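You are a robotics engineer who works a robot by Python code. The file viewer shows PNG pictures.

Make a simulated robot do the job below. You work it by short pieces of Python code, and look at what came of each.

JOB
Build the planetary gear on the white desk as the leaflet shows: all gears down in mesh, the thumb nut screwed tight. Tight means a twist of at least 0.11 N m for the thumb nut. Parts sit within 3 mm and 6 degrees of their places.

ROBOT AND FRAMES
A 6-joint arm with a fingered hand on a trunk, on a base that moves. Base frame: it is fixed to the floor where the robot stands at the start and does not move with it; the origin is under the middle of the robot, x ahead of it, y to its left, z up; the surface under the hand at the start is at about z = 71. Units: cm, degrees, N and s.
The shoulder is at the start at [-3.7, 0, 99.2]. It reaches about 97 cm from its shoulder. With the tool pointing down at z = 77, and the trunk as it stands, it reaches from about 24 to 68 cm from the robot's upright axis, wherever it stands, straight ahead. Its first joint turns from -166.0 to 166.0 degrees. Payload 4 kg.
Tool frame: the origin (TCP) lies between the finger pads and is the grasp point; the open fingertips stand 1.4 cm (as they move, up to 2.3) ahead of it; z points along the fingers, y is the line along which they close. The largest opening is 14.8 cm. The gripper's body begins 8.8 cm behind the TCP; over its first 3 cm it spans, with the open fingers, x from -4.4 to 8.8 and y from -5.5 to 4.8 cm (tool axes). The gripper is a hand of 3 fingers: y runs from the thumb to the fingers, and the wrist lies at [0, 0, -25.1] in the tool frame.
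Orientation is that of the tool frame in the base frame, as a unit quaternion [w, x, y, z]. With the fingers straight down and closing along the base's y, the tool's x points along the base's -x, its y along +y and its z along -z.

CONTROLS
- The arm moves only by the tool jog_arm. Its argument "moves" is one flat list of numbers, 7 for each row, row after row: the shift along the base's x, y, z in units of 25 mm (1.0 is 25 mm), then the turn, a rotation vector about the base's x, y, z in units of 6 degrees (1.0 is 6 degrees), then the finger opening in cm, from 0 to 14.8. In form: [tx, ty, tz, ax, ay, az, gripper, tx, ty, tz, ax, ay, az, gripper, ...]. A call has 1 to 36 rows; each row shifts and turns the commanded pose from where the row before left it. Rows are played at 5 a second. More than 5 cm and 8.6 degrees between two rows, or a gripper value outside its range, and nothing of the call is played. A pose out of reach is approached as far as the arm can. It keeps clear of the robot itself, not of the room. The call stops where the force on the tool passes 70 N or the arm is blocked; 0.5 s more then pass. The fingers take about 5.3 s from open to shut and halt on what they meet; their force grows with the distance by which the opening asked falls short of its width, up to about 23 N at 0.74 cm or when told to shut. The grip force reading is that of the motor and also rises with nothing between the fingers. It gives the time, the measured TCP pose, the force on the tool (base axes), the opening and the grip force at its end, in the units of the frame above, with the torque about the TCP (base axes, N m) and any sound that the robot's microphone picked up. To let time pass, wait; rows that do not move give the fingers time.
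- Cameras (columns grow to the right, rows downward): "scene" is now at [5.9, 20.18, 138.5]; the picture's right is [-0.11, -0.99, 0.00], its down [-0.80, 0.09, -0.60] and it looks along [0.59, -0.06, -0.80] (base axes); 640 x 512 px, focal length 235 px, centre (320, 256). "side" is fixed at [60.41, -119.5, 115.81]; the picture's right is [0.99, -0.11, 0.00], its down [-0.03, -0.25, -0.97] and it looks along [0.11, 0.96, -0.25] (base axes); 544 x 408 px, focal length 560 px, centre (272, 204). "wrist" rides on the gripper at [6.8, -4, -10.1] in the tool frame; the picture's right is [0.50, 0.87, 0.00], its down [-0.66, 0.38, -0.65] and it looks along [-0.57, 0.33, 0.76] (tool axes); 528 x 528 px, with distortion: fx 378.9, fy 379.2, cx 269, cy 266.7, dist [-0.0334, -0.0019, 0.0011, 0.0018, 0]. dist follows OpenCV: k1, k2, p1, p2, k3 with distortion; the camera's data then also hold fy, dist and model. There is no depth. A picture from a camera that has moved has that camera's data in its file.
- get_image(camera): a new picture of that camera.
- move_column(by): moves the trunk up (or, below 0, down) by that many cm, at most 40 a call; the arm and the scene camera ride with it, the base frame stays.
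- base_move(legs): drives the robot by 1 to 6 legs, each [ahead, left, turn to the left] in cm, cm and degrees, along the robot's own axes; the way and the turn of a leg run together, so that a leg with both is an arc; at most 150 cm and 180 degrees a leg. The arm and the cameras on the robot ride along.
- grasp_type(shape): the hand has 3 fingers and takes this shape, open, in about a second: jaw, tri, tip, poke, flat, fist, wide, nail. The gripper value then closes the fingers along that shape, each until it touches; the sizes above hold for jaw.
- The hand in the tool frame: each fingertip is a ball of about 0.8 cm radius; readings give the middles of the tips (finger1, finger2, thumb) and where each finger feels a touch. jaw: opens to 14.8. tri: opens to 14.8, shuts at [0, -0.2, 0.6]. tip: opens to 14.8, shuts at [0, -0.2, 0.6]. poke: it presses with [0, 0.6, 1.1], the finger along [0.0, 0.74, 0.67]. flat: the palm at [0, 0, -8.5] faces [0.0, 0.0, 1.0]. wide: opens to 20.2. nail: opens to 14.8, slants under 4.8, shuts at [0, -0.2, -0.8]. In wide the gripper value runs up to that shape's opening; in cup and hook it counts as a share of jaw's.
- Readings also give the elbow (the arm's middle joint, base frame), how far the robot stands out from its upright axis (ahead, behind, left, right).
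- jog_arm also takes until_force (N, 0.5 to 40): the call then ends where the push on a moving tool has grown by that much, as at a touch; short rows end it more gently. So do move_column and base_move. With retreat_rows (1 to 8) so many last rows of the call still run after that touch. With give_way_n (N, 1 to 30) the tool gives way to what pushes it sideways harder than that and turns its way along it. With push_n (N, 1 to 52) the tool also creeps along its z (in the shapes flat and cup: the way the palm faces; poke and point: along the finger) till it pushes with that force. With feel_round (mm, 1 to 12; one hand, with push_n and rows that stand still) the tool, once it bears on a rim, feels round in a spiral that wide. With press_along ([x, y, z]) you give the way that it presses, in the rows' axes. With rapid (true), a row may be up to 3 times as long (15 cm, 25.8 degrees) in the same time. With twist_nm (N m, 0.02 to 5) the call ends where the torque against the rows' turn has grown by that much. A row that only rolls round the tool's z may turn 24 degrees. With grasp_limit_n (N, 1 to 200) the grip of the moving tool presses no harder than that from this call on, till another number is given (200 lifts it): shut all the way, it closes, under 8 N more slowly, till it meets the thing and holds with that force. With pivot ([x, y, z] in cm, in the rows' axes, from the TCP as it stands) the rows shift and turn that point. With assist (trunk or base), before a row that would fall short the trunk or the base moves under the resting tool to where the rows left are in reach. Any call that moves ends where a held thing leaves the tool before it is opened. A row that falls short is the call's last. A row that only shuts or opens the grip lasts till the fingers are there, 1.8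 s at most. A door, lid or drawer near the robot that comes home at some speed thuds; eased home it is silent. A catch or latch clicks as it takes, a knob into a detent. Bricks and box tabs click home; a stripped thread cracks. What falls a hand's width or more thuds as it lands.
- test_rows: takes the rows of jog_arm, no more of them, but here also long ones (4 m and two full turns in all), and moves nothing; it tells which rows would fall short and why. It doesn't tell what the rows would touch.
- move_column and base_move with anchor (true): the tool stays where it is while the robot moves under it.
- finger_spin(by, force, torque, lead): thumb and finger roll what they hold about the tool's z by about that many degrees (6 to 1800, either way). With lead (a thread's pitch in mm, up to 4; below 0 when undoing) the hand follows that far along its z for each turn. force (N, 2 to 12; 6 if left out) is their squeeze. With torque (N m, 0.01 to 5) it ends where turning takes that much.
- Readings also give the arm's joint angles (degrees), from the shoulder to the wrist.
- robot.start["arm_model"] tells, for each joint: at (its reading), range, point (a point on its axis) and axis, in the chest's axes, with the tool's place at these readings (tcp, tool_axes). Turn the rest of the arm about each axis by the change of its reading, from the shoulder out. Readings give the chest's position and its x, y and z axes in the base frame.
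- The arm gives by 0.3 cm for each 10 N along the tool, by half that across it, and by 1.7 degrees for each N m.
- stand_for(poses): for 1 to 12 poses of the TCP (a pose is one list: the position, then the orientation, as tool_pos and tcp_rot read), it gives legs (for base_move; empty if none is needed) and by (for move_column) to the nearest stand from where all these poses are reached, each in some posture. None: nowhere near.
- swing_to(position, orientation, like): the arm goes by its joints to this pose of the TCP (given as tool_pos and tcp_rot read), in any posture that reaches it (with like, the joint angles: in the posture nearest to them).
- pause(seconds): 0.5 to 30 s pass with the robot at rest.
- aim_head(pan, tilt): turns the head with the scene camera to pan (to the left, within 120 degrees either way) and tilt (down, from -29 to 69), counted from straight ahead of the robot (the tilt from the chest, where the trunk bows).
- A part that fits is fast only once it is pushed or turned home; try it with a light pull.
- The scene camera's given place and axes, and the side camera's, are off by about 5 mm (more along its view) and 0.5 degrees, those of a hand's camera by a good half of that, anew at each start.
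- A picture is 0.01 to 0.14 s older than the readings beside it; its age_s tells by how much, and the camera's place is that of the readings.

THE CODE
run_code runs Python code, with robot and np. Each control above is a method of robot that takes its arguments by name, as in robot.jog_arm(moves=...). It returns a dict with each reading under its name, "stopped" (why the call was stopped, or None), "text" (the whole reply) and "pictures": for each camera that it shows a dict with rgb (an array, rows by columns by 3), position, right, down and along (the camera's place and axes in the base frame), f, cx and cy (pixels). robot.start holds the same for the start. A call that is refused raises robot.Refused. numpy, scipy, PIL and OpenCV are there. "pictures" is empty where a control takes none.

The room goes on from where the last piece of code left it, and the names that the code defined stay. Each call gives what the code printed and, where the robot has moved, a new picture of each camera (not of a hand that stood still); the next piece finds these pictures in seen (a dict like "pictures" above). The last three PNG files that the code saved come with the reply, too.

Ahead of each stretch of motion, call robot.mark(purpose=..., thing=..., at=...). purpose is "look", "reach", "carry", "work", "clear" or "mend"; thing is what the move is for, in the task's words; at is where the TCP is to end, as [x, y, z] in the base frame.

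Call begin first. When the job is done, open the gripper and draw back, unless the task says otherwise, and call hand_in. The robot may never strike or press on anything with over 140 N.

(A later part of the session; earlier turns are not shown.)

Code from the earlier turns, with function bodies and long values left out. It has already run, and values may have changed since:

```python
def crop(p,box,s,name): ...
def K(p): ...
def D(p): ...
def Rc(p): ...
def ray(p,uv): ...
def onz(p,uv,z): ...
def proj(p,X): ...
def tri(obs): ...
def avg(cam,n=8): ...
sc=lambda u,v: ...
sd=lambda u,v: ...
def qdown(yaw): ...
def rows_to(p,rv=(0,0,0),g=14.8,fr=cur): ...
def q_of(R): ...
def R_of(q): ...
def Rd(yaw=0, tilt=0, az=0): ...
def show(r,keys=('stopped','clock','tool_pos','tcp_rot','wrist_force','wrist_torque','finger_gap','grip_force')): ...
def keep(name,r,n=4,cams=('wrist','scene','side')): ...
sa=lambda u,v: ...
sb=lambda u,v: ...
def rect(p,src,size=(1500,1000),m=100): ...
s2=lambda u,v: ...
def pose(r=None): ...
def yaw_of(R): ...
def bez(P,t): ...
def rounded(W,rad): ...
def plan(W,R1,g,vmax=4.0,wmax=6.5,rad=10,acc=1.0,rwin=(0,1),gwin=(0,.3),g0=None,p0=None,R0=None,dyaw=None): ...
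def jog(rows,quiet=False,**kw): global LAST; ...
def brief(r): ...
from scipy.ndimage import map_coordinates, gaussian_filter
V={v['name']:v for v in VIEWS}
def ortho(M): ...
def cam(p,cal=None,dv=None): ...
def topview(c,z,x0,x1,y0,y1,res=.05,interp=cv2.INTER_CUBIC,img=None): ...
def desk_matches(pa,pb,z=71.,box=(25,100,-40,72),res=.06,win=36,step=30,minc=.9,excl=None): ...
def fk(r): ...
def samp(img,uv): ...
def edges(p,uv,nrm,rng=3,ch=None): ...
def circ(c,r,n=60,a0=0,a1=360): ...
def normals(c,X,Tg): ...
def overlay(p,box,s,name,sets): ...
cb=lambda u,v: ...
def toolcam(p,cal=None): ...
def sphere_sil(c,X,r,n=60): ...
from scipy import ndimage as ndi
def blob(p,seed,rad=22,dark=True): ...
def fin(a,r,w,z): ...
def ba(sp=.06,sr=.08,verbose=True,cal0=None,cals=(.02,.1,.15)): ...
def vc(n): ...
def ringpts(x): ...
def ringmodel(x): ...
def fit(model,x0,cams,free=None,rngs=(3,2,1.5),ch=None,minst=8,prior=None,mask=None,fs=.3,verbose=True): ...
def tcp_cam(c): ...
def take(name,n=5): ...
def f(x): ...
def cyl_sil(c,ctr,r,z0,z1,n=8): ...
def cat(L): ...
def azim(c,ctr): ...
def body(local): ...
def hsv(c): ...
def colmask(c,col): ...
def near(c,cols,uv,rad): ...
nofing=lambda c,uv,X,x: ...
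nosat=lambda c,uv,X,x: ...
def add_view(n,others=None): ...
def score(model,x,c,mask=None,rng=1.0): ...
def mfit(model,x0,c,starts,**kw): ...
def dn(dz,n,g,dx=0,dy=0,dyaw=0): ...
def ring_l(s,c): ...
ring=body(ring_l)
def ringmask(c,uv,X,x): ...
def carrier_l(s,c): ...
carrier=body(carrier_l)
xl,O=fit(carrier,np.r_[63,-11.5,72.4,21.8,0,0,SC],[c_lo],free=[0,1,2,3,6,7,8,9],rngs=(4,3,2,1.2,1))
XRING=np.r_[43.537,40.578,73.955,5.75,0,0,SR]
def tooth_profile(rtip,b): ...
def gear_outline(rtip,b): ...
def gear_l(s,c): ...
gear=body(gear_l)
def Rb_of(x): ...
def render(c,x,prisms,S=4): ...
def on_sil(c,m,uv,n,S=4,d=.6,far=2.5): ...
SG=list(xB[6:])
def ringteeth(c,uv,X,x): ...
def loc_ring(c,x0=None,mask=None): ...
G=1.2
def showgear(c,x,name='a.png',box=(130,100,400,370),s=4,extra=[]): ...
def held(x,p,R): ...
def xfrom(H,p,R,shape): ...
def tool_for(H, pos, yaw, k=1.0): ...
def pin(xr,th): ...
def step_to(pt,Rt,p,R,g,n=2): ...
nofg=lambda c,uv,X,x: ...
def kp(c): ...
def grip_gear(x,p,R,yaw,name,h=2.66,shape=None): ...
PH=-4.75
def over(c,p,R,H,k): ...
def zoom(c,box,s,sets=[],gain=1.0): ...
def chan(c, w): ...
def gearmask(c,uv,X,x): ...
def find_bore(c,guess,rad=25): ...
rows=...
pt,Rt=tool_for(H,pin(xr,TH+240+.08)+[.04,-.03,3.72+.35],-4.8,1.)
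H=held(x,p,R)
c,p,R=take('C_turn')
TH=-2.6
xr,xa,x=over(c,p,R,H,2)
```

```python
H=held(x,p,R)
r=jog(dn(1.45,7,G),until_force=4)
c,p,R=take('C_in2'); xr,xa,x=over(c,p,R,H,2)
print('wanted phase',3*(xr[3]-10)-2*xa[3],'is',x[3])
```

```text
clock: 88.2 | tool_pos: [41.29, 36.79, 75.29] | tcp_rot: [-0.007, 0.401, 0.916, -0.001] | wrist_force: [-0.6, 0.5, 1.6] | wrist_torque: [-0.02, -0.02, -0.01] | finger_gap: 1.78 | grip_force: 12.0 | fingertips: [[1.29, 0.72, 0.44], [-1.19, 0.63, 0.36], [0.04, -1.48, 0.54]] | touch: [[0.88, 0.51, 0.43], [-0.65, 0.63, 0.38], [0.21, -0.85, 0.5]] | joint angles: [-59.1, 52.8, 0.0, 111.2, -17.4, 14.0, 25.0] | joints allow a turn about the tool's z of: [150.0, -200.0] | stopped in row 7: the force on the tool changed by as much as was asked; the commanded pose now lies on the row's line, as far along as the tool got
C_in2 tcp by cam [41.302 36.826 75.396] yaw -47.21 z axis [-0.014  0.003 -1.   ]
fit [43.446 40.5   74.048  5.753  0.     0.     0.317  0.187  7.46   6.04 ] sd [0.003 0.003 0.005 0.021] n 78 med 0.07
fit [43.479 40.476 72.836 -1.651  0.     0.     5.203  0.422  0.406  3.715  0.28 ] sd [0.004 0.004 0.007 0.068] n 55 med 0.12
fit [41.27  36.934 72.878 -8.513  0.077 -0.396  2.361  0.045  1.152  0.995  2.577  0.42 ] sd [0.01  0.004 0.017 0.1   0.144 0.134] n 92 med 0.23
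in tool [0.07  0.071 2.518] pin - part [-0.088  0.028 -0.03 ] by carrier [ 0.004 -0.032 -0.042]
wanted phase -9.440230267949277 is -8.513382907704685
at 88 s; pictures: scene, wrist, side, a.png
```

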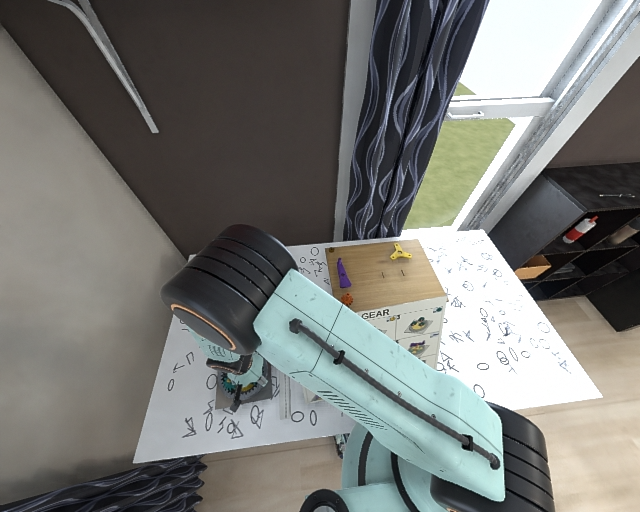

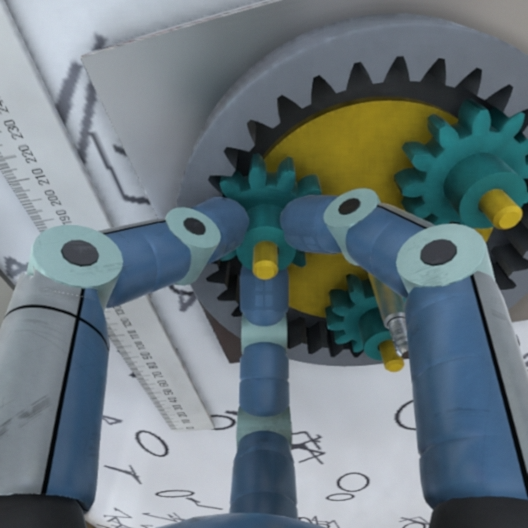

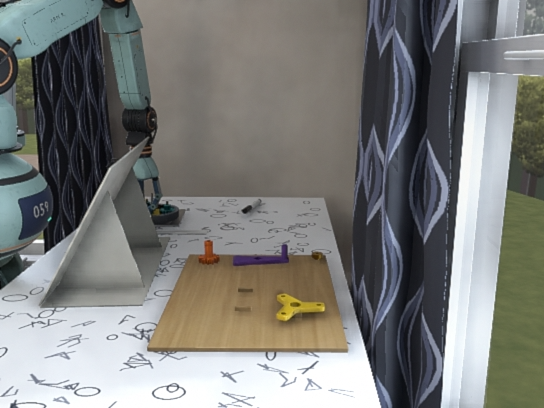

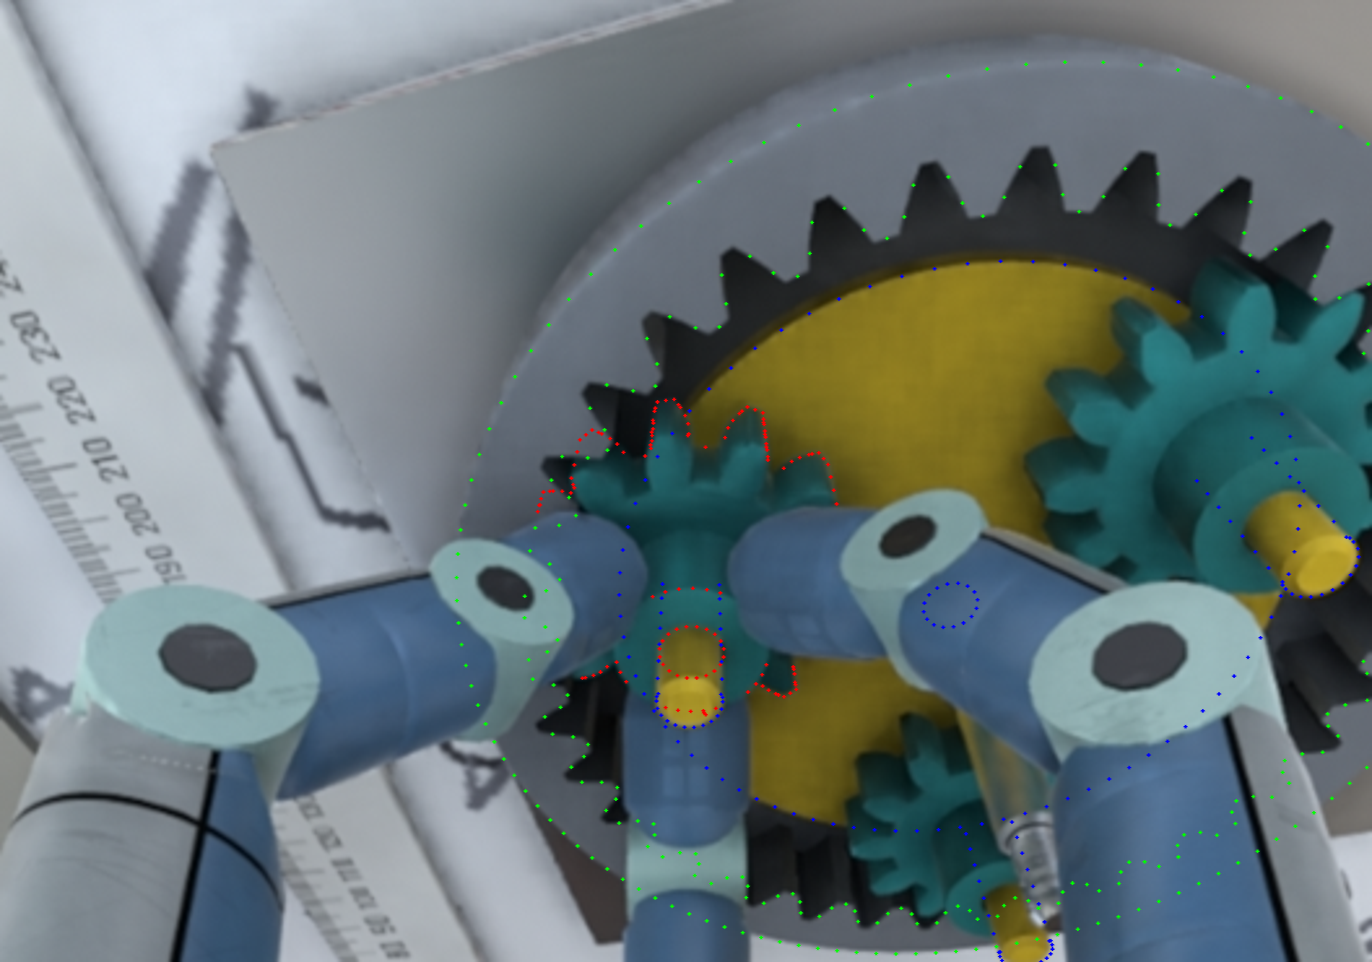

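```python
robot.mark(purpose='clear',thing='third planet gear',at=[43.5,38.5,85])
rows,Pn=plan([p+[0,0,8],(43.5,38.5,85)],Rd(-42),3.4,vmax=3,acc=.7,rad=2.5,p0=p,R0=R,rwin=(.3,1))
r=jog(np.vstack([[0,0,0,0,0,0,3.4],rows]))
c,p,R=take('C_rel')
def planets(c,xr,th,ph,extra=[]):
    out=[];sets=[]
    def pm(c,uv,X,x):
        ok=gearmask(c,uv,X,x); Xx=gear(x,c)[0]
        hid=np.hypot(*(onz(c,uv,xr[2])[:,:2]-xr[:2]).T)>5.95
        ok&=~(hid&(Xx[:,2]<xr[2]-.2)); ok[:20]=False
        if extra: ok&=~near(c,extra,uv,3)
        return ok
    for k in range(3):
        x0=np.r_[pin(xr,th+120*k),ph,0,0,SG]
        x,O=fit(gear,x0,[c],free=[0,1,3],mask=pm,rngs=(3,2,1.5,1.2),verbose=False); out.append(x)
        d=x[:2]-xr[:2]; a=np.degrees(np.arctan2(d[1],d[0])); a=(a-120*k+180)%360-180
        print('planet',k,'r %.2f th %.2f phase %.2f  sun phase wanted %.2f'%(np.hypot(*d),a,x[3],(2*a-x[3]+15)%30),O[0][2].sum())
        sets.append((proj(c,gear(x,c)[0])[O[0][2]],(255,0,0)))
    return out,sets
xr=loc_ring(c)
xa=mfit(carrier,np.r_[xr[:3]-[0,0,1.2],-1.8,0,0,xl[6:]],c,[(0,0,0,d) for d in (-1,0,1)],free=range(4),rngs=(3,2,1.5,1.2),mask=nofg)
PL,sets=planets(c,xr,-1.8,-8.7)
overlay(c,(140,0,460,280),4,'a.png',sets)
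crop(V['C_rel']['side'],(190,230,230,275),16,'b.png')
```

```text
clock: 91.0 | tool_pos: [43.59, 38.65, 84.99] | tcp_rot: [0.0, 0.362, 0.932, -0.001] | wrist_force: [0.5, -0.5, -0.2] | wrist_torque: [0.0, 0.0, 0.0] | finger_gap: 3.44 | grip_force: 0.0 | fingertips: [[2.01, 1.19, 0.69], [-2.04, 1.33, 0.67], [0.01, -2.52, 0.67]] | joint angles: [-59.7, 41.1, 0.0, 110.1, -10.9, 26.4, 13.6] | joints allow a turn about the tool's z of: [160.0, -180.0]
C_rel tcp by cam [43.609 38.645 84.991] yaw -42.44 z axis [-0.003 -0.    -1.   ]
fit [43.525 40.581 73.951  5.789  0.     0.     0.317  0.187  7.46   6.04 ] sd [0.004 0.003 0.011 0.022] n 86 med 0.07
fit [ 41.61   40.552  78.31  -42.968   0.      0.      5.203   0.422   0.406   3.715   0.28 ] sd [0.007 0.004 0.014 0.08 ] n 28 med 0.15
planet 0 r 4.23 th -2.60 phase -7.10  sun phase wanted 16.90 135
planet 1 r 4.16 th -2.68 phase -5.92  sun phase wanted 15.56 226
planet 2 r 4.19 th -1.20 phase -8.67  sun phase wanted 21.27 216
at 91 s; pictures: scene, wrist, side, a.png, b.png
```

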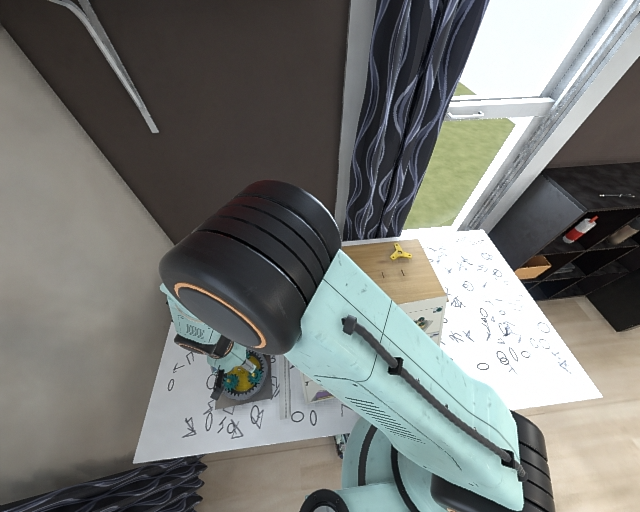

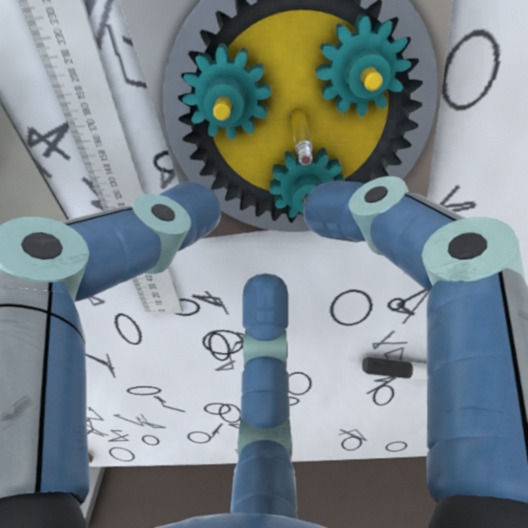

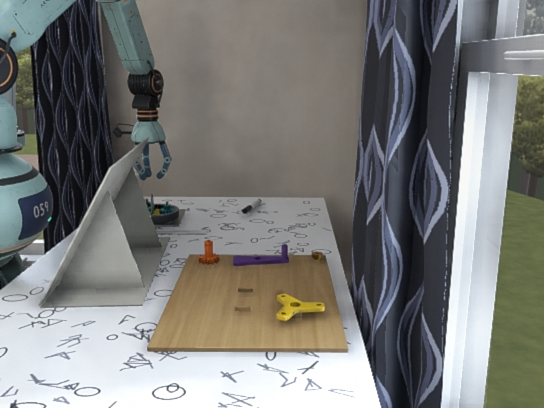

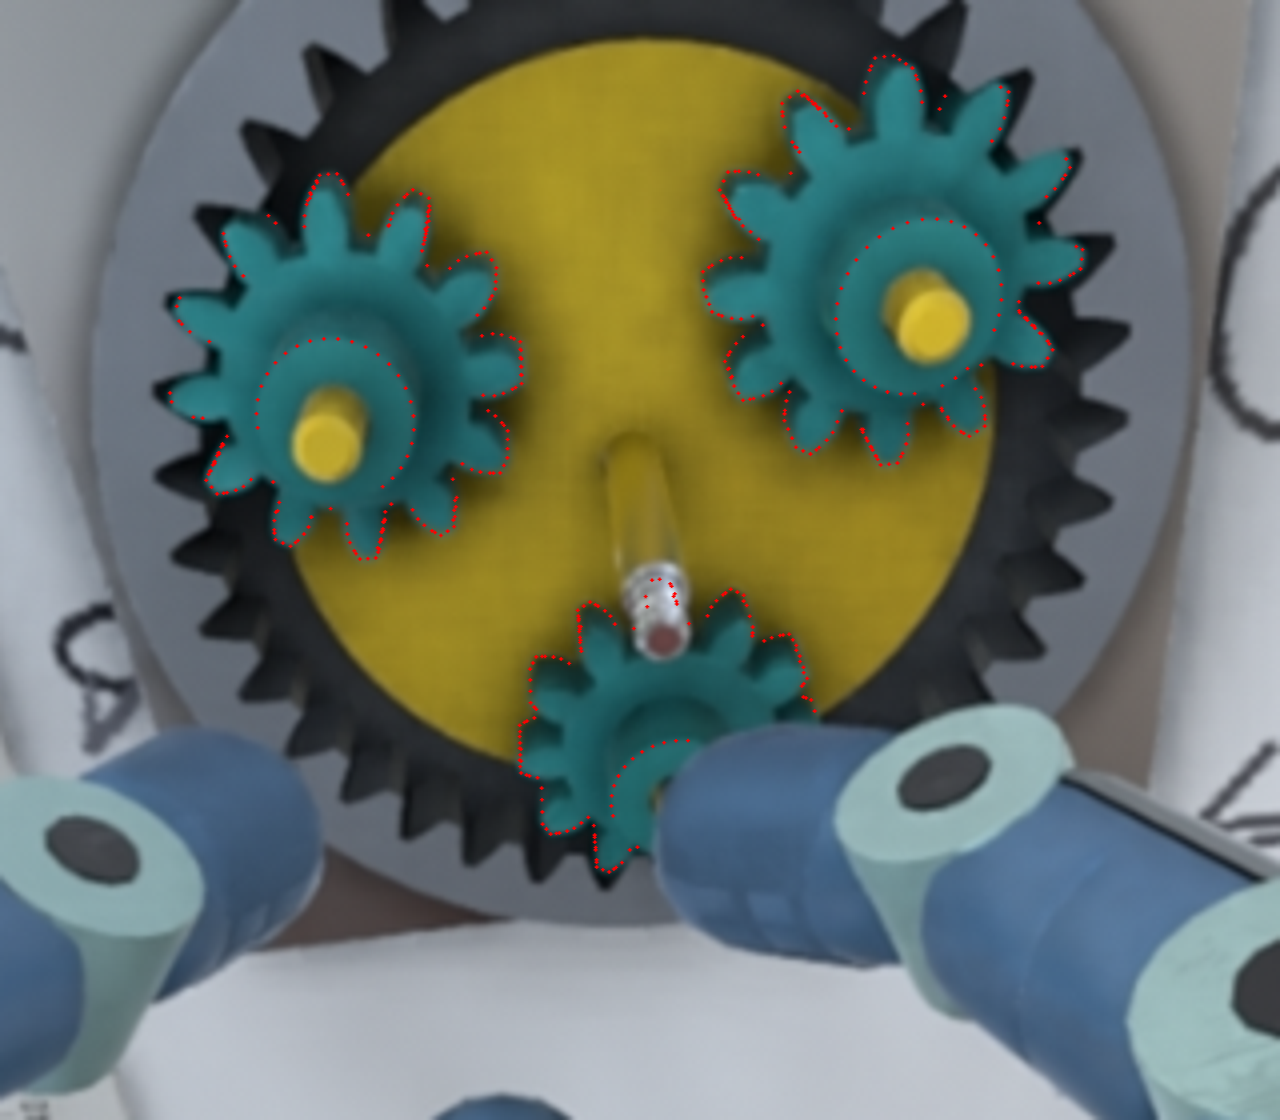

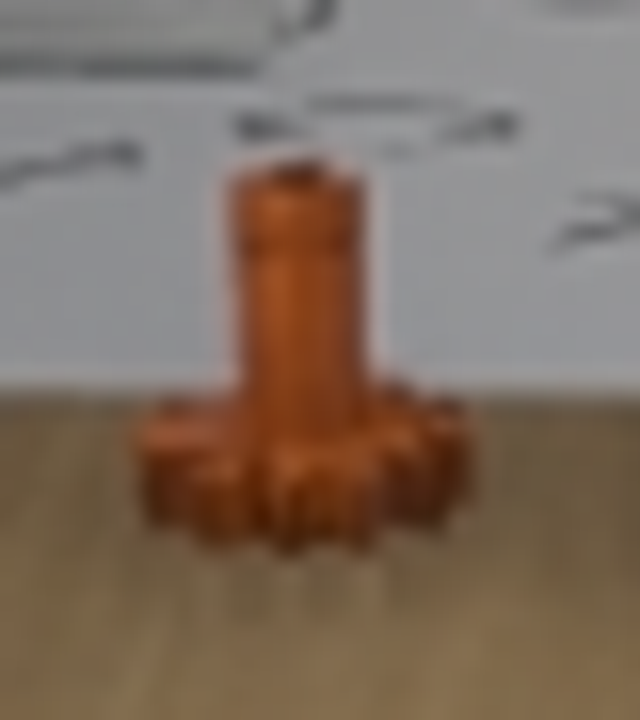

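```python
SS=[2.361,.045,1.152,.9,4.0,.42]
ch_=vc('car_hi')
def sunmask0(c,uv,X,x):
    ok=gearmask(c,uv,X,x); ok[:68]=False; return ok
res=[]
for ph in range(0,30,5):
    x,O=fit(gear,np.r_[59.6,.6,71.92,ph,0,0,SS],[ch_],free=[0,1,3],mask=sunmask0,rngs=(4,3,2,2),verbose=False)
    res.append((score(gear,x,ch_,sunmask0,2),x))
print([(round(a),b[[0,1,3]].round(2)) for a,b in res]); xS=max(res,key=lambda t:t[0])[1]
robot.mark(purpose='reach',thing='orange sun gear',at=[xS[0],xS[1],75.7])
assert np.hypot(xS[0]-59.6,xS[1]-.6)<.5
rows,Pn=plan([(63,38,86),(xS[0],xS[1],85.5),(xS[0],xS[1],79.2)],Rd(0),3.4,vmax=4,acc=.9,rad=[14,5],p0=p,R0=R)
t=robot.test_rows(moves=list(rows.ravel()))['text']; print(len(rows),t); assert t.startswith('every')
r=jog(rows); c,p,R=take('S_pre')
x=mfit(gear,xS,c,[(0,0,0,0)],free=range(4),mask=sunmask0,rngs=(6,5,4,3,2,1.5))
showgear(c,x,box=(165,50,365,250),s=5.5)
```

```text
[(18, array([59.51,  0.62, -3.21])), (21, array([59.51,  0.79,  8.9 ])), (21, array([59.52,  0.78,  8.79])), (52, array([59.57,  0.75, 22.93])), (52, array([59.57,  0.74, 22.95])), (52, array([59.57,  0.74, 22.95]))]
19 every row is in reach
fingertips at the last pose, as now bent (base frame): [[57.4, 1.9, 78.5], [61.6, 2.0, 78.5], [59.5, -1.8, 78.5]]
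clock: 95.2 | tool_pos: [59.53, 0.59, 79.06] | tcp_rot: [-0.002, -0.001, 1.0, 0.0] | wrist_force: [0.2, 0.4, 0.9] | wrist_torque: [0.03, 0.03, 0.01] | finger_gap: 3.44 | grip_force: 0.0 | fingertips: [[2.01, 1.19, 0.69], [-2.04, 1.33, 0.67], [0.01, -2.52, 0.67]] | joint angles: [-7.1, 44.9, 0.0, 112.5, -2.4, 17.0, -89.1] | joints allow a turn about the tool's z of: [260.0, -80.0]
S_pre tcp by cam [59.517  0.62  78.983] yaw 0.12 z axis [-0.002 -0.001 -1.   ]
fit [59.593  0.703 71.913 22.759  0.     0.     2.361  0.045  1.152  0.9    4.     0.42 ] sd [0.008 0.004 0.018 0.061] n 141 med 0.23
at 95 s; pictures: scene, wrist, side, a.png
```

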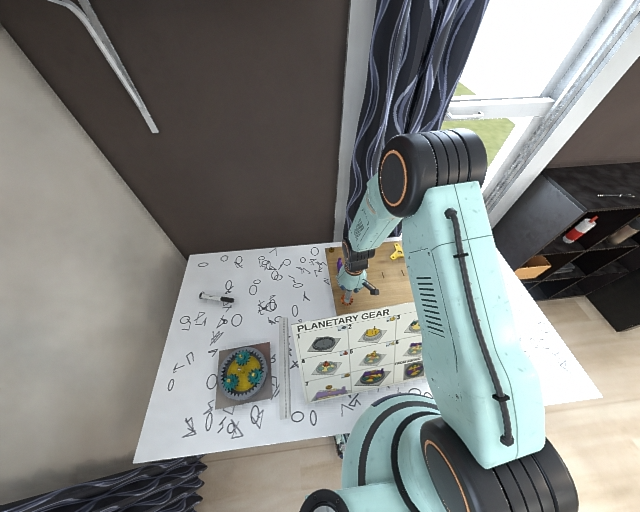

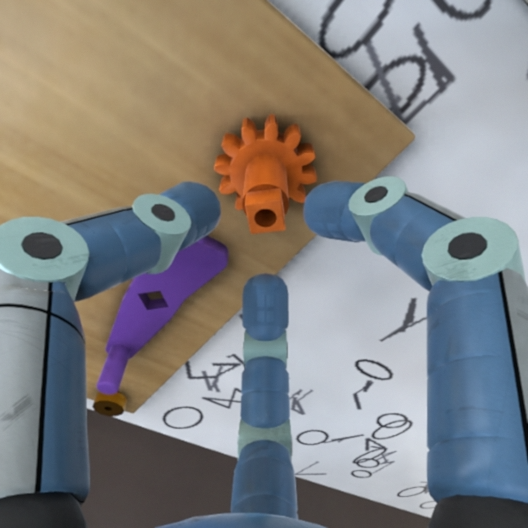

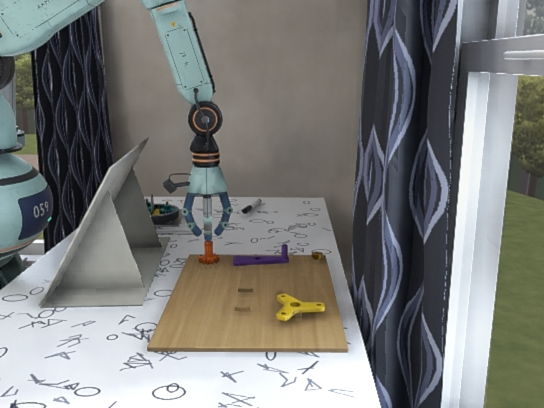

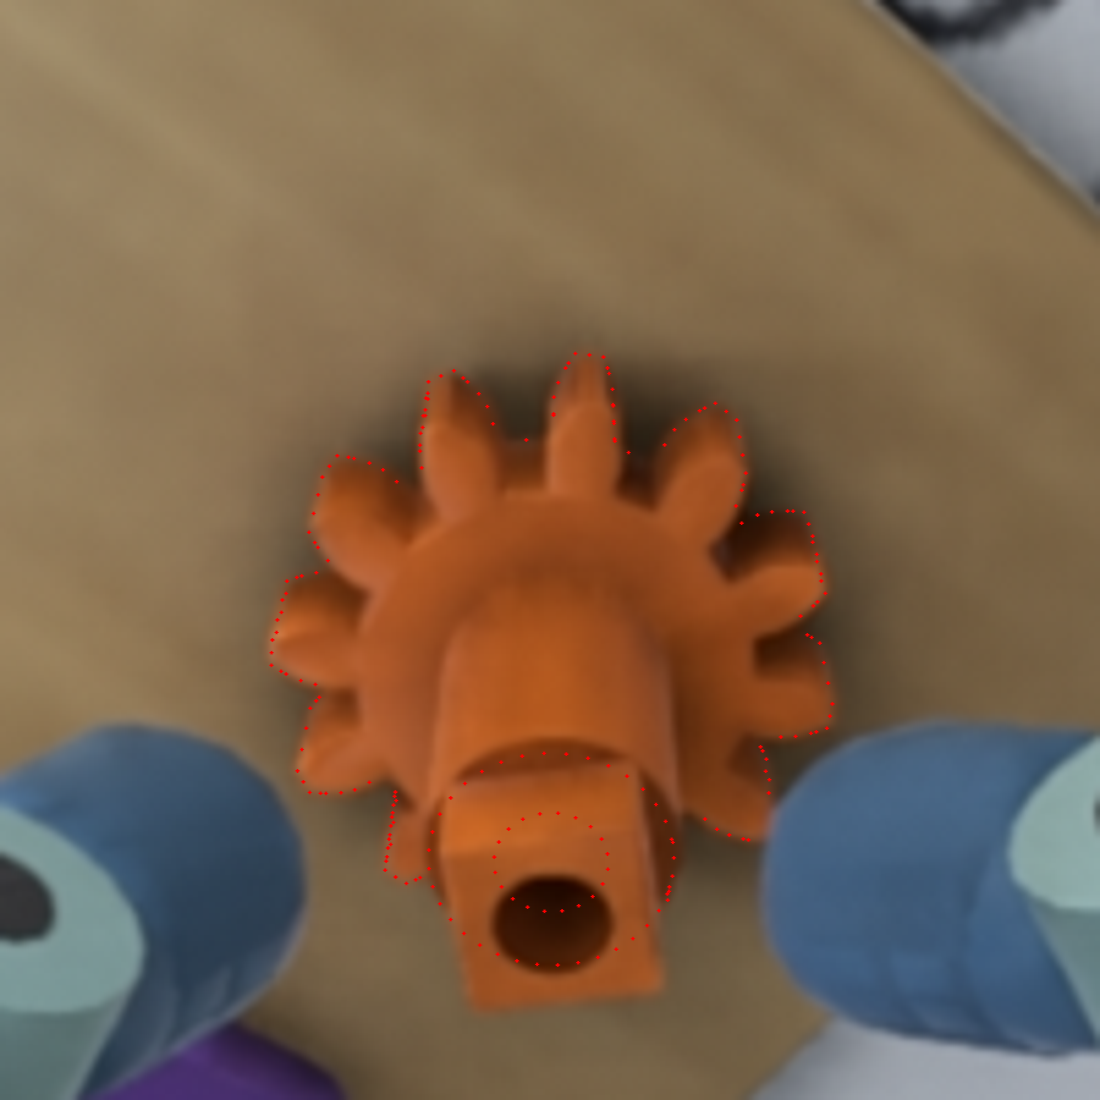

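```python
def square(a,z,n=5,f=.75):
    X=[];T=[]
    for k in range(4):
        b=np.radians(45+90*k); er=np.array([np.cos(b),np.sin(b),0]); et=np.array([-er[1],er[0],0])
        for t in np.linspace(-f,f,n): X.append(er*a+et*a*t+[0,0,z]); T.append(et)
    return np.array(X),np.array(T)
def sun_l(s,c):
    rtip,b,h,rhub,H,rbore,a,Ht=s
    o=gear_outline(rtip,b); t=np.roll(o,-1,0)-np.roll(o,1,0); t/=np.linalg.norm(t,axis=1)[:,None]; up=np.tile([0,0,1.],(len(o),1)); az=azim(c,(0,0))
    return cat([circ((0,0,Ht),rbore,24),circ((0,0,H),rhub,16,az-90,az+90),square(a,Ht),cyl_sil(c,(0,0),rhub,h+1,H-.15,6),(o,t),(o+[0,0,h],t),(o+[0,0,h*.33],up),(o+[0,0,h*.67],up)])
sun=body(sun_l)
def fingerdist(c,uv):
    if '_fd' not in c:
        f=ndi.binary_opening(colmask(c,'blue'))|ndi.binary_opening(colmask(c,'mint'),iterations=3)
        holes=ndi.binary_fill_holes(ndi.binary_opening(colmask(c,'mint'),iterations=1)); f|=ndi.binary_opening(holes,iterations=4)
        c['_fd']=ndi.distance_transform_edt(~f)
    return map_coordinates(c['_fd'],[uv[:,1],uv[:,0]],order=1,mode='nearest')
def sunmask(c,uv,X,x):
    s=x[6:]; m=render(c,x,[(gear_outline(s[0],s[1]),0,s[2]),(circ((0,0,0),s[3],36)[0],0,s[4]),(circ((0,0,0),.97,4)[0],0,s[7])])
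    n=normals(c,*sun(x,c))[1]; ok=on_sil(c,m,uv,n); ok[:72]=True
    return ok&(fingerdist(c,uv)>3.5)
def showm(model,mask,c,x,name='a.png',box=(130,100,400,370),s=4,extra=[]):
    X=model(x,c)[0]; uv=proj(c,X); overlay(c,box,s,name,[(uv[mask(c,uv,X,x)],(255,0,0))]+extra)
x,O=fit(sun,np.r_[x[:3],x[3]-30,0,0,2.361,.045,1.152,.95,3.85,.42,.67,4.85],[c],free=[0,1,2,3,9,10,11,12,13],mask=sunmask,rngs=(3,2,1.5,1.2))
SS=list(x[6:]); showm(sun,sunmask,c,x,'b.png',(165,50,365,250),5)
assert abs(x[0]-59.6)<.2 and abs(x[1]-.7)<.2 and abs(x[2]-71.92)<.2
Rt=Rd(0); tgt=x[:3]-Rt.apply([.03,-.04,3.6])
rows,Pn=plan([tgt],Rt,3.4,vmax=1.5,acc=.5,p0=p,R0=R); G=1.1
r=jog(np.vstack([rows,[[0,0,0,0,0,0,G]]*2]),grasp_limit_n=12); c,p,R=take('S_grip')
x=mfit(sun,np.r_[p+R.apply([.04,-.05,3.5]),x[3:]],c,[(0,e,0,d) for d in (-4,0,4) for e in (-.1,0,.1)],free=range(6),mask=sunmask,rngs=(5,4,3,2,1.5))
print('in tool',R.inv().apply(x[:3]-p)); showm(sun,sunmask,c,x)
```

```text
fit [59.586  0.707 71.925 -7.229  0.     0.     2.361  0.045  1.152  0.952  3.867  0.416  0.669  4.822] sd [0.008 0.004 0.019 0.063 0.004 0.016 0.003 0.004 0.009] n 210 med 0.23
clock: 98.1 | tool_pos: [59.68, 0.79, 75.6] | tcp_rot: [0.004, -0.002, 1.0, -0.001] | wrist_force: [-0.8, -0.2, -0.3] | mean force: [0.07, 0.2, 0.03] | wrist_torque: [-0.02, -0.01, 0.03] | finger_gap: 1.73 | grip_force: 9.1 | fingertips: [[1.28, 0.83, 0.48], [-1.21, 0.64, 0.53], [0.04, -1.36, 0.45]] | touch: [[0.9, 0.48, 0.49], [-0.73, 0.51, 0.48], [0.12, -0.88, 0.46]] | joint angles: [-7.3, 49.7, 0.0, 110.6, -3.6, 13.6, -87.6] | joints allow a turn about the tool's z of: [260.0, -80.0]
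S_grip tcp by cam [59.627  0.798 75.674] yaw 0.21 z axis [ 0.009 -0.002 -1.   ]
fit [59.583  0.838 72.195 -8.46   0.841 -2.179  2.361  0.045  1.152  0.952  3.867  0.416  0.669  4.822] sd [0.006 0.005 0.016 0.095 0.066 0.096] n 120 med 0.17
in tool [0.075 0.046 3.478]
at 98 s; pictures: scene, wrist, side, b.png, a.png
```

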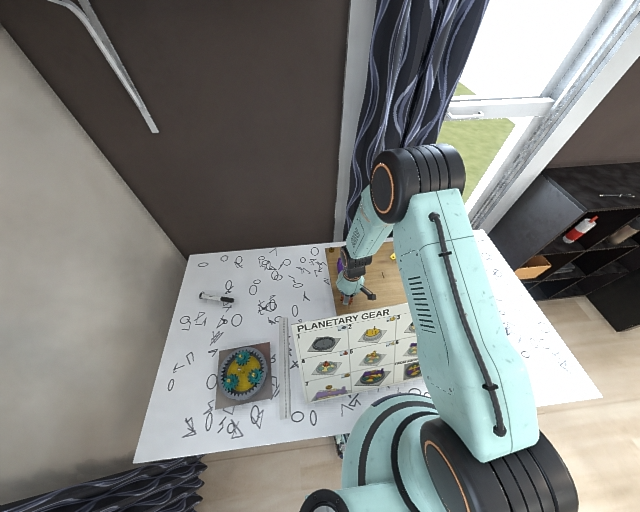

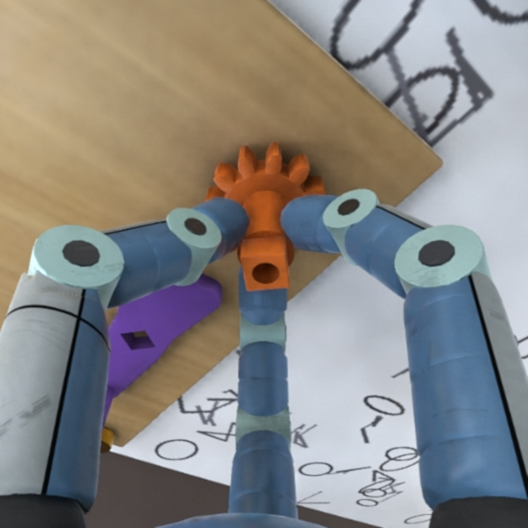

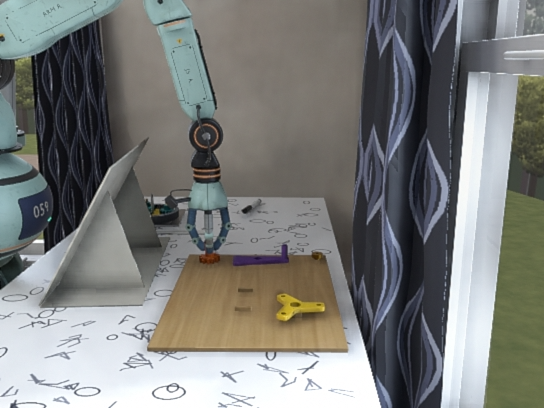

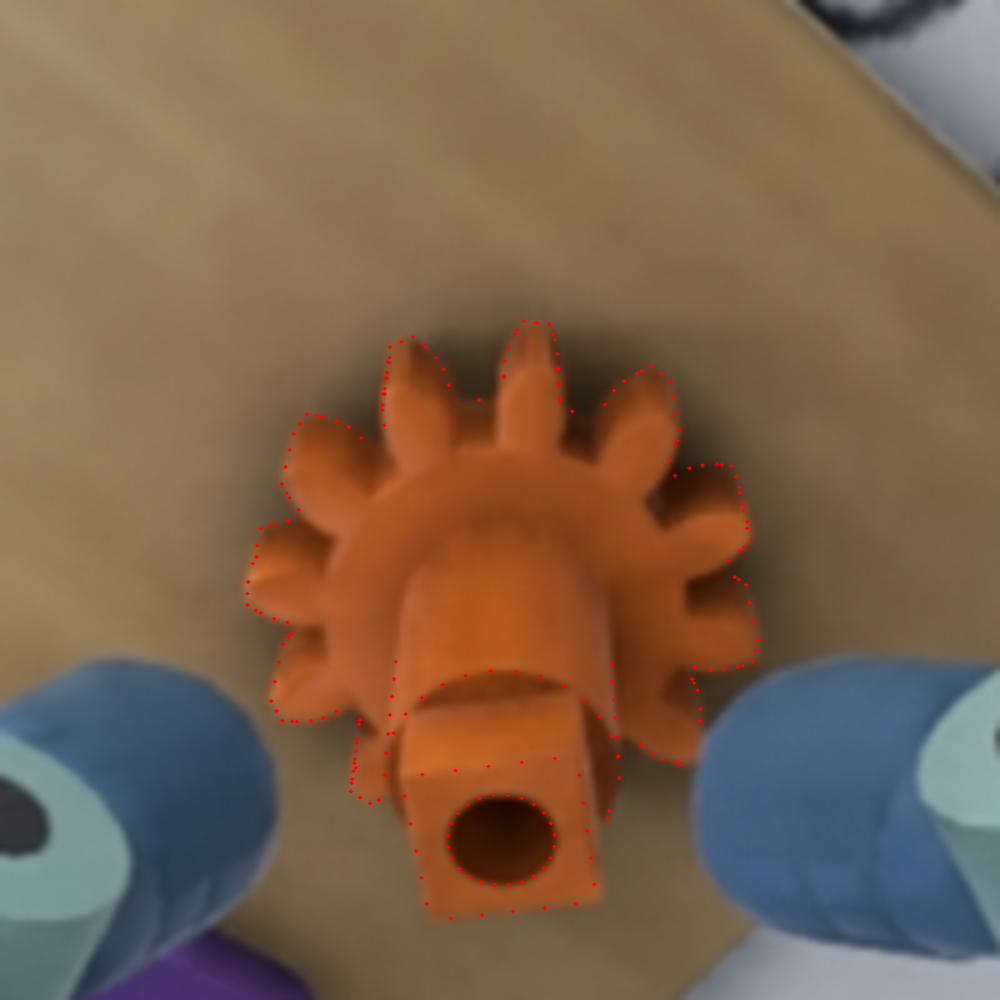

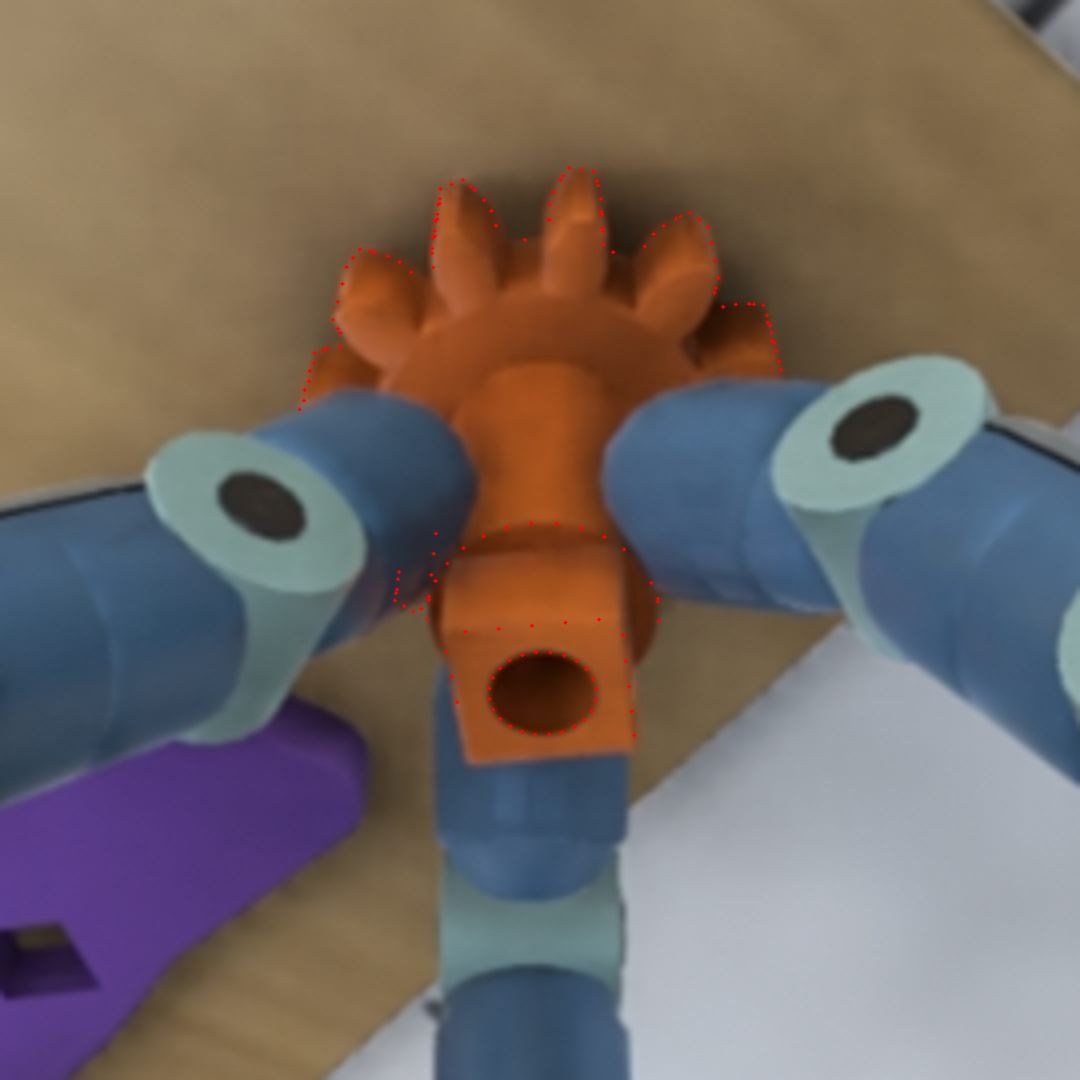

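```python
H=held(x,p,R)
pt,Rt=tool_for(H,XRING[:3]+[.08,0,5.85],18,.8)
robot.mark(purpose='carry',thing='orange sun gear',at=list(pt-[0,0,7.05]))
rows,Pn=plan([(p[0]+.3,p[1],87),(64,39.5,87.5),(pt[0],pt[1],87),pt],Rt,G,vmax=4,acc=.7,rad=[5,14,2.5],p0=p,R0=R,rwin=(.1,.9))
t=robot.test_rows(moves=list(rows.ravel()))['text']; print(len(rows),pt,yaw_of(Rt),t); assert t.startswith('every')
r=jog(rows); c,p,R=take('S_over')
xr=loc_ring(c)
x=mfit(sun,xfrom(H,p,R,SS),c,[(0,0,0,0),(0,0,0,2),(0,0,0,-2)],free=range(6),mask=sunmask,rngs=(4,3,2,1.5))
print('in tool',R.inv().apply(x[:3]-p),'ring - part',xr[:3]-x[:3])
PL,sets=planets(c,xr,-2,-7.2,['orange'])
showm(sun,sunmask,c,x,box=(100,0,430,310),s=3.6,extra=sets+[(proj(c,ring(xr,c)[0]),(0,255,0))])
```

```text
23 [43.757 40.647 83.281] 26.684106389051877 every row is in reach
fingertips at the last pose, as now bent (base frame): [[42.2, 40.8, 82.8], [44.6, 41.8, 82.7], [44.4, 39.4, 82.8]]
clock: 103.0 | tool_pos: [43.81, 40.72, 83.29] | tcp_rot: [-0.013, -0.231, 0.973, -0.01] | wrist_force: [0.2, -0.3, -0.3] | wrist_torque: [-0.03, 0.0, 0.01] | finger_gap: 1.73 | grip_force: 9.2 | fingertips: [[1.37, 0.82, 0.5], [-1.24, 0.72, 0.53], [0.04, -1.36, 0.45]] | touch: [[0.93, 0.55, 0.5], [-0.66, 0.6, 0.47], [0.13, -0.89, 0.5]] | joint angles: [-61.0, 45.5, 0.0, 104.3, -10.2, 29.6, -55.0] | joints allow a turn about the tool's z of: [220.0, -110.0]
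S_over tcp by cam [43.808 40.886 83.328] yaw 26.76 z axis [-0.018 -0.026 -1.   ]
fit [43.698 40.695 73.948  5.73   0.     0.     0.317  0.187  7.46   6.04 ] sd [0.003 0.003 0.01  0.022] n 90 med 0.07
fit [43.559 40.75  79.923 19.788 -0.431  1.051  2.361  0.045  1.152  0.952  3.867  0.416  0.669  4.822] sd [0.005 0.006 0.015 0.101 0.085 0.077] n 120 med 0.16
in tool [0.19  0.041 3.411] ring - part [ 0.139 -0.055 -5.975]
planet 0 r 4.24 th -2.59 phase -7.40  sun phase wanted 17.21 111
planet 1 r 4.18 th -2.56 phase -5.65  sun phase wanted 15.53 90
planet 2 r 4.18 th -1.46 phase -8.68  sun phase wanted 20.76 212
at 103 s; pictures: scene, wrist, side, a.png
```

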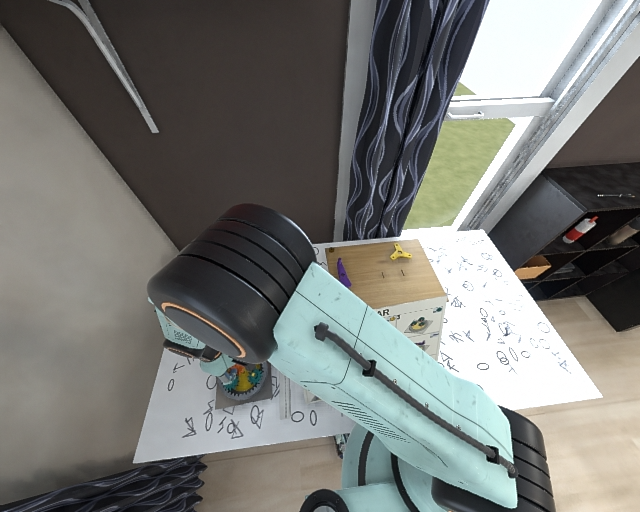

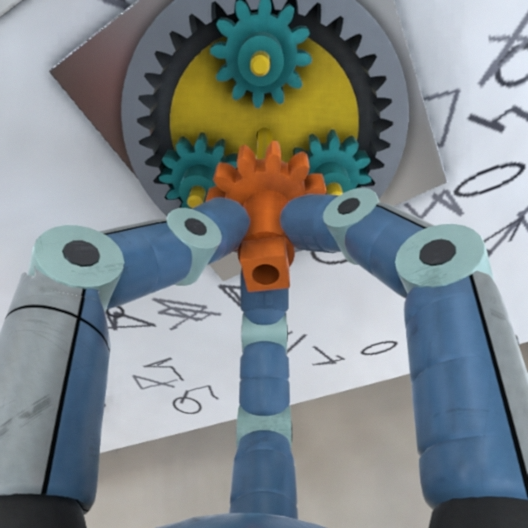

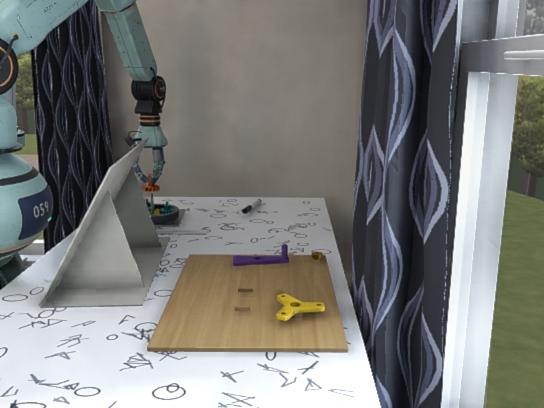

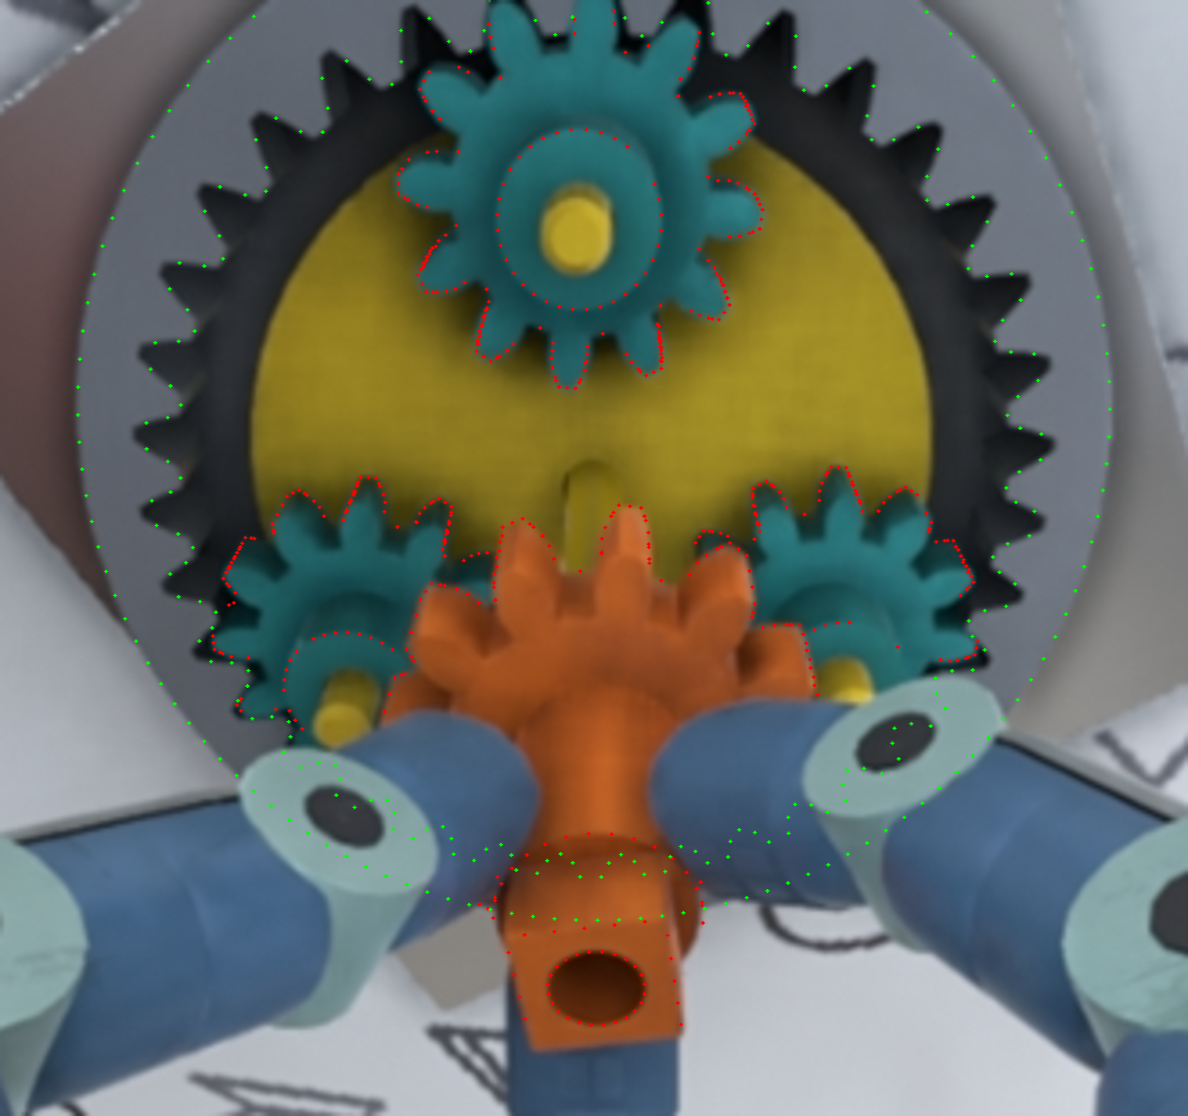

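```python
x1=xfrom(H,p,R,SS); print(x1[:6]); xm=.65*x+.35*x1
H=held(xm,p,R)
pt,Rt=tool_for(H,xr[:3]+[0,0,5.25],17.9,1.); print(pt-p,(Rt*R.inv()).as_rotvec(degrees=True))
r=jog(step_to(pt,Rt,p,R,G,3)+dn(1.8,7,G)+dn(3,6,G)+dn(1.9,8,G),until_force=4)
c,p,R=take('S_in')
def sun_state(c,p,R,H):
    xr=loc_ring(c)
    x=mfit(sun,xfrom(H,p,R,SS),c,[(0,0,0,0),(0,0,0,2),(0,0,0,-2)],free=range(6),mask=sunmask,rngs=(4,3,2,1.5))
    print('in tool',R.inv().apply(x[:3]-p),'ring - part',xr[:3]-x[:3])
    PL,sets=planets(c,xr,-2,-7.2,['orange'])
    showm(sun,sunmask,c,x,box=(60,0,470,370),s=3,extra=sets+[(proj(c,ring(xr,c)[0]),(0,255,0))]); return xr,x
xr,x=sun_state(c,p,R,H)
```

```text
[43.658 40.804 79.853 18.078  0.118 -0.047]
[ 0.066 -0.092 -0.698] [ 0.232 -0.669 -1.289]
clock: 108.4 | tool_pos: [43.89, 40.66, 76.14] | tcp_rot: [-0.006, -0.22, 0.975, -0.007] | wrist_force: [-1.0, 0.1, 0.3] | wrist_torque: [0.05, 0.02, 0.05] | finger_gap: 1.78 | grip_force: 10.3 | fingertips: [[1.37, 0.82, 0.5], [-1.24, 0.72, 0.53], [0.04, -1.36, 0.45]] | touch: [[0.94, 0.48, 0.48], [-0.6, 0.44, 0.55], [0.08, -0.78, 0.47]] | joint angles: [-60.3, 54.4, 0.0, 102.1, -13.8, 22.4, -50.6] | joints allow a turn about the tool's z of: [220.0, -120.0] | stopped in row 24: the force on the tool changed by as much as was asked; the commanded pose now lies on the row's line, as far along as the tool got
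S_in tcp by cam [43.679 40.607 76.221] yaw 25.38 z axis [-0.008 -0.016 -1.   ]
fit [43.476 40.618 73.921  5.697  0.     0.     0.317  0.187  7.46   6.04 ] sd [0.002 0.002 0.004 0.014] n 112 med 0.07
fit [43.515 40.563 72.792 17.748  0.141 -0.406  2.361  0.045  1.152  0.952  3.867  0.416  0.669  4.822] sd [0.006 0.008 0.021 0.114 0.115 0.095] n 84 med 0.28
in tool [0.119 0.069 3.43 ] ring - part [-0.039  0.055  1.128]
planet 0 r 4.23 th -2.29 phase -7.26  sun phase wanted 17.67 60
planet 1 r 4.17 th -2.73 phase -6.26  sun phase wanted 15.81 47
planet 2 r 4.18 th -1.55 phase -8.48  sun phase wanted 20.39 153
at 108 s; pictures: scene, wrist, side, a.png
```

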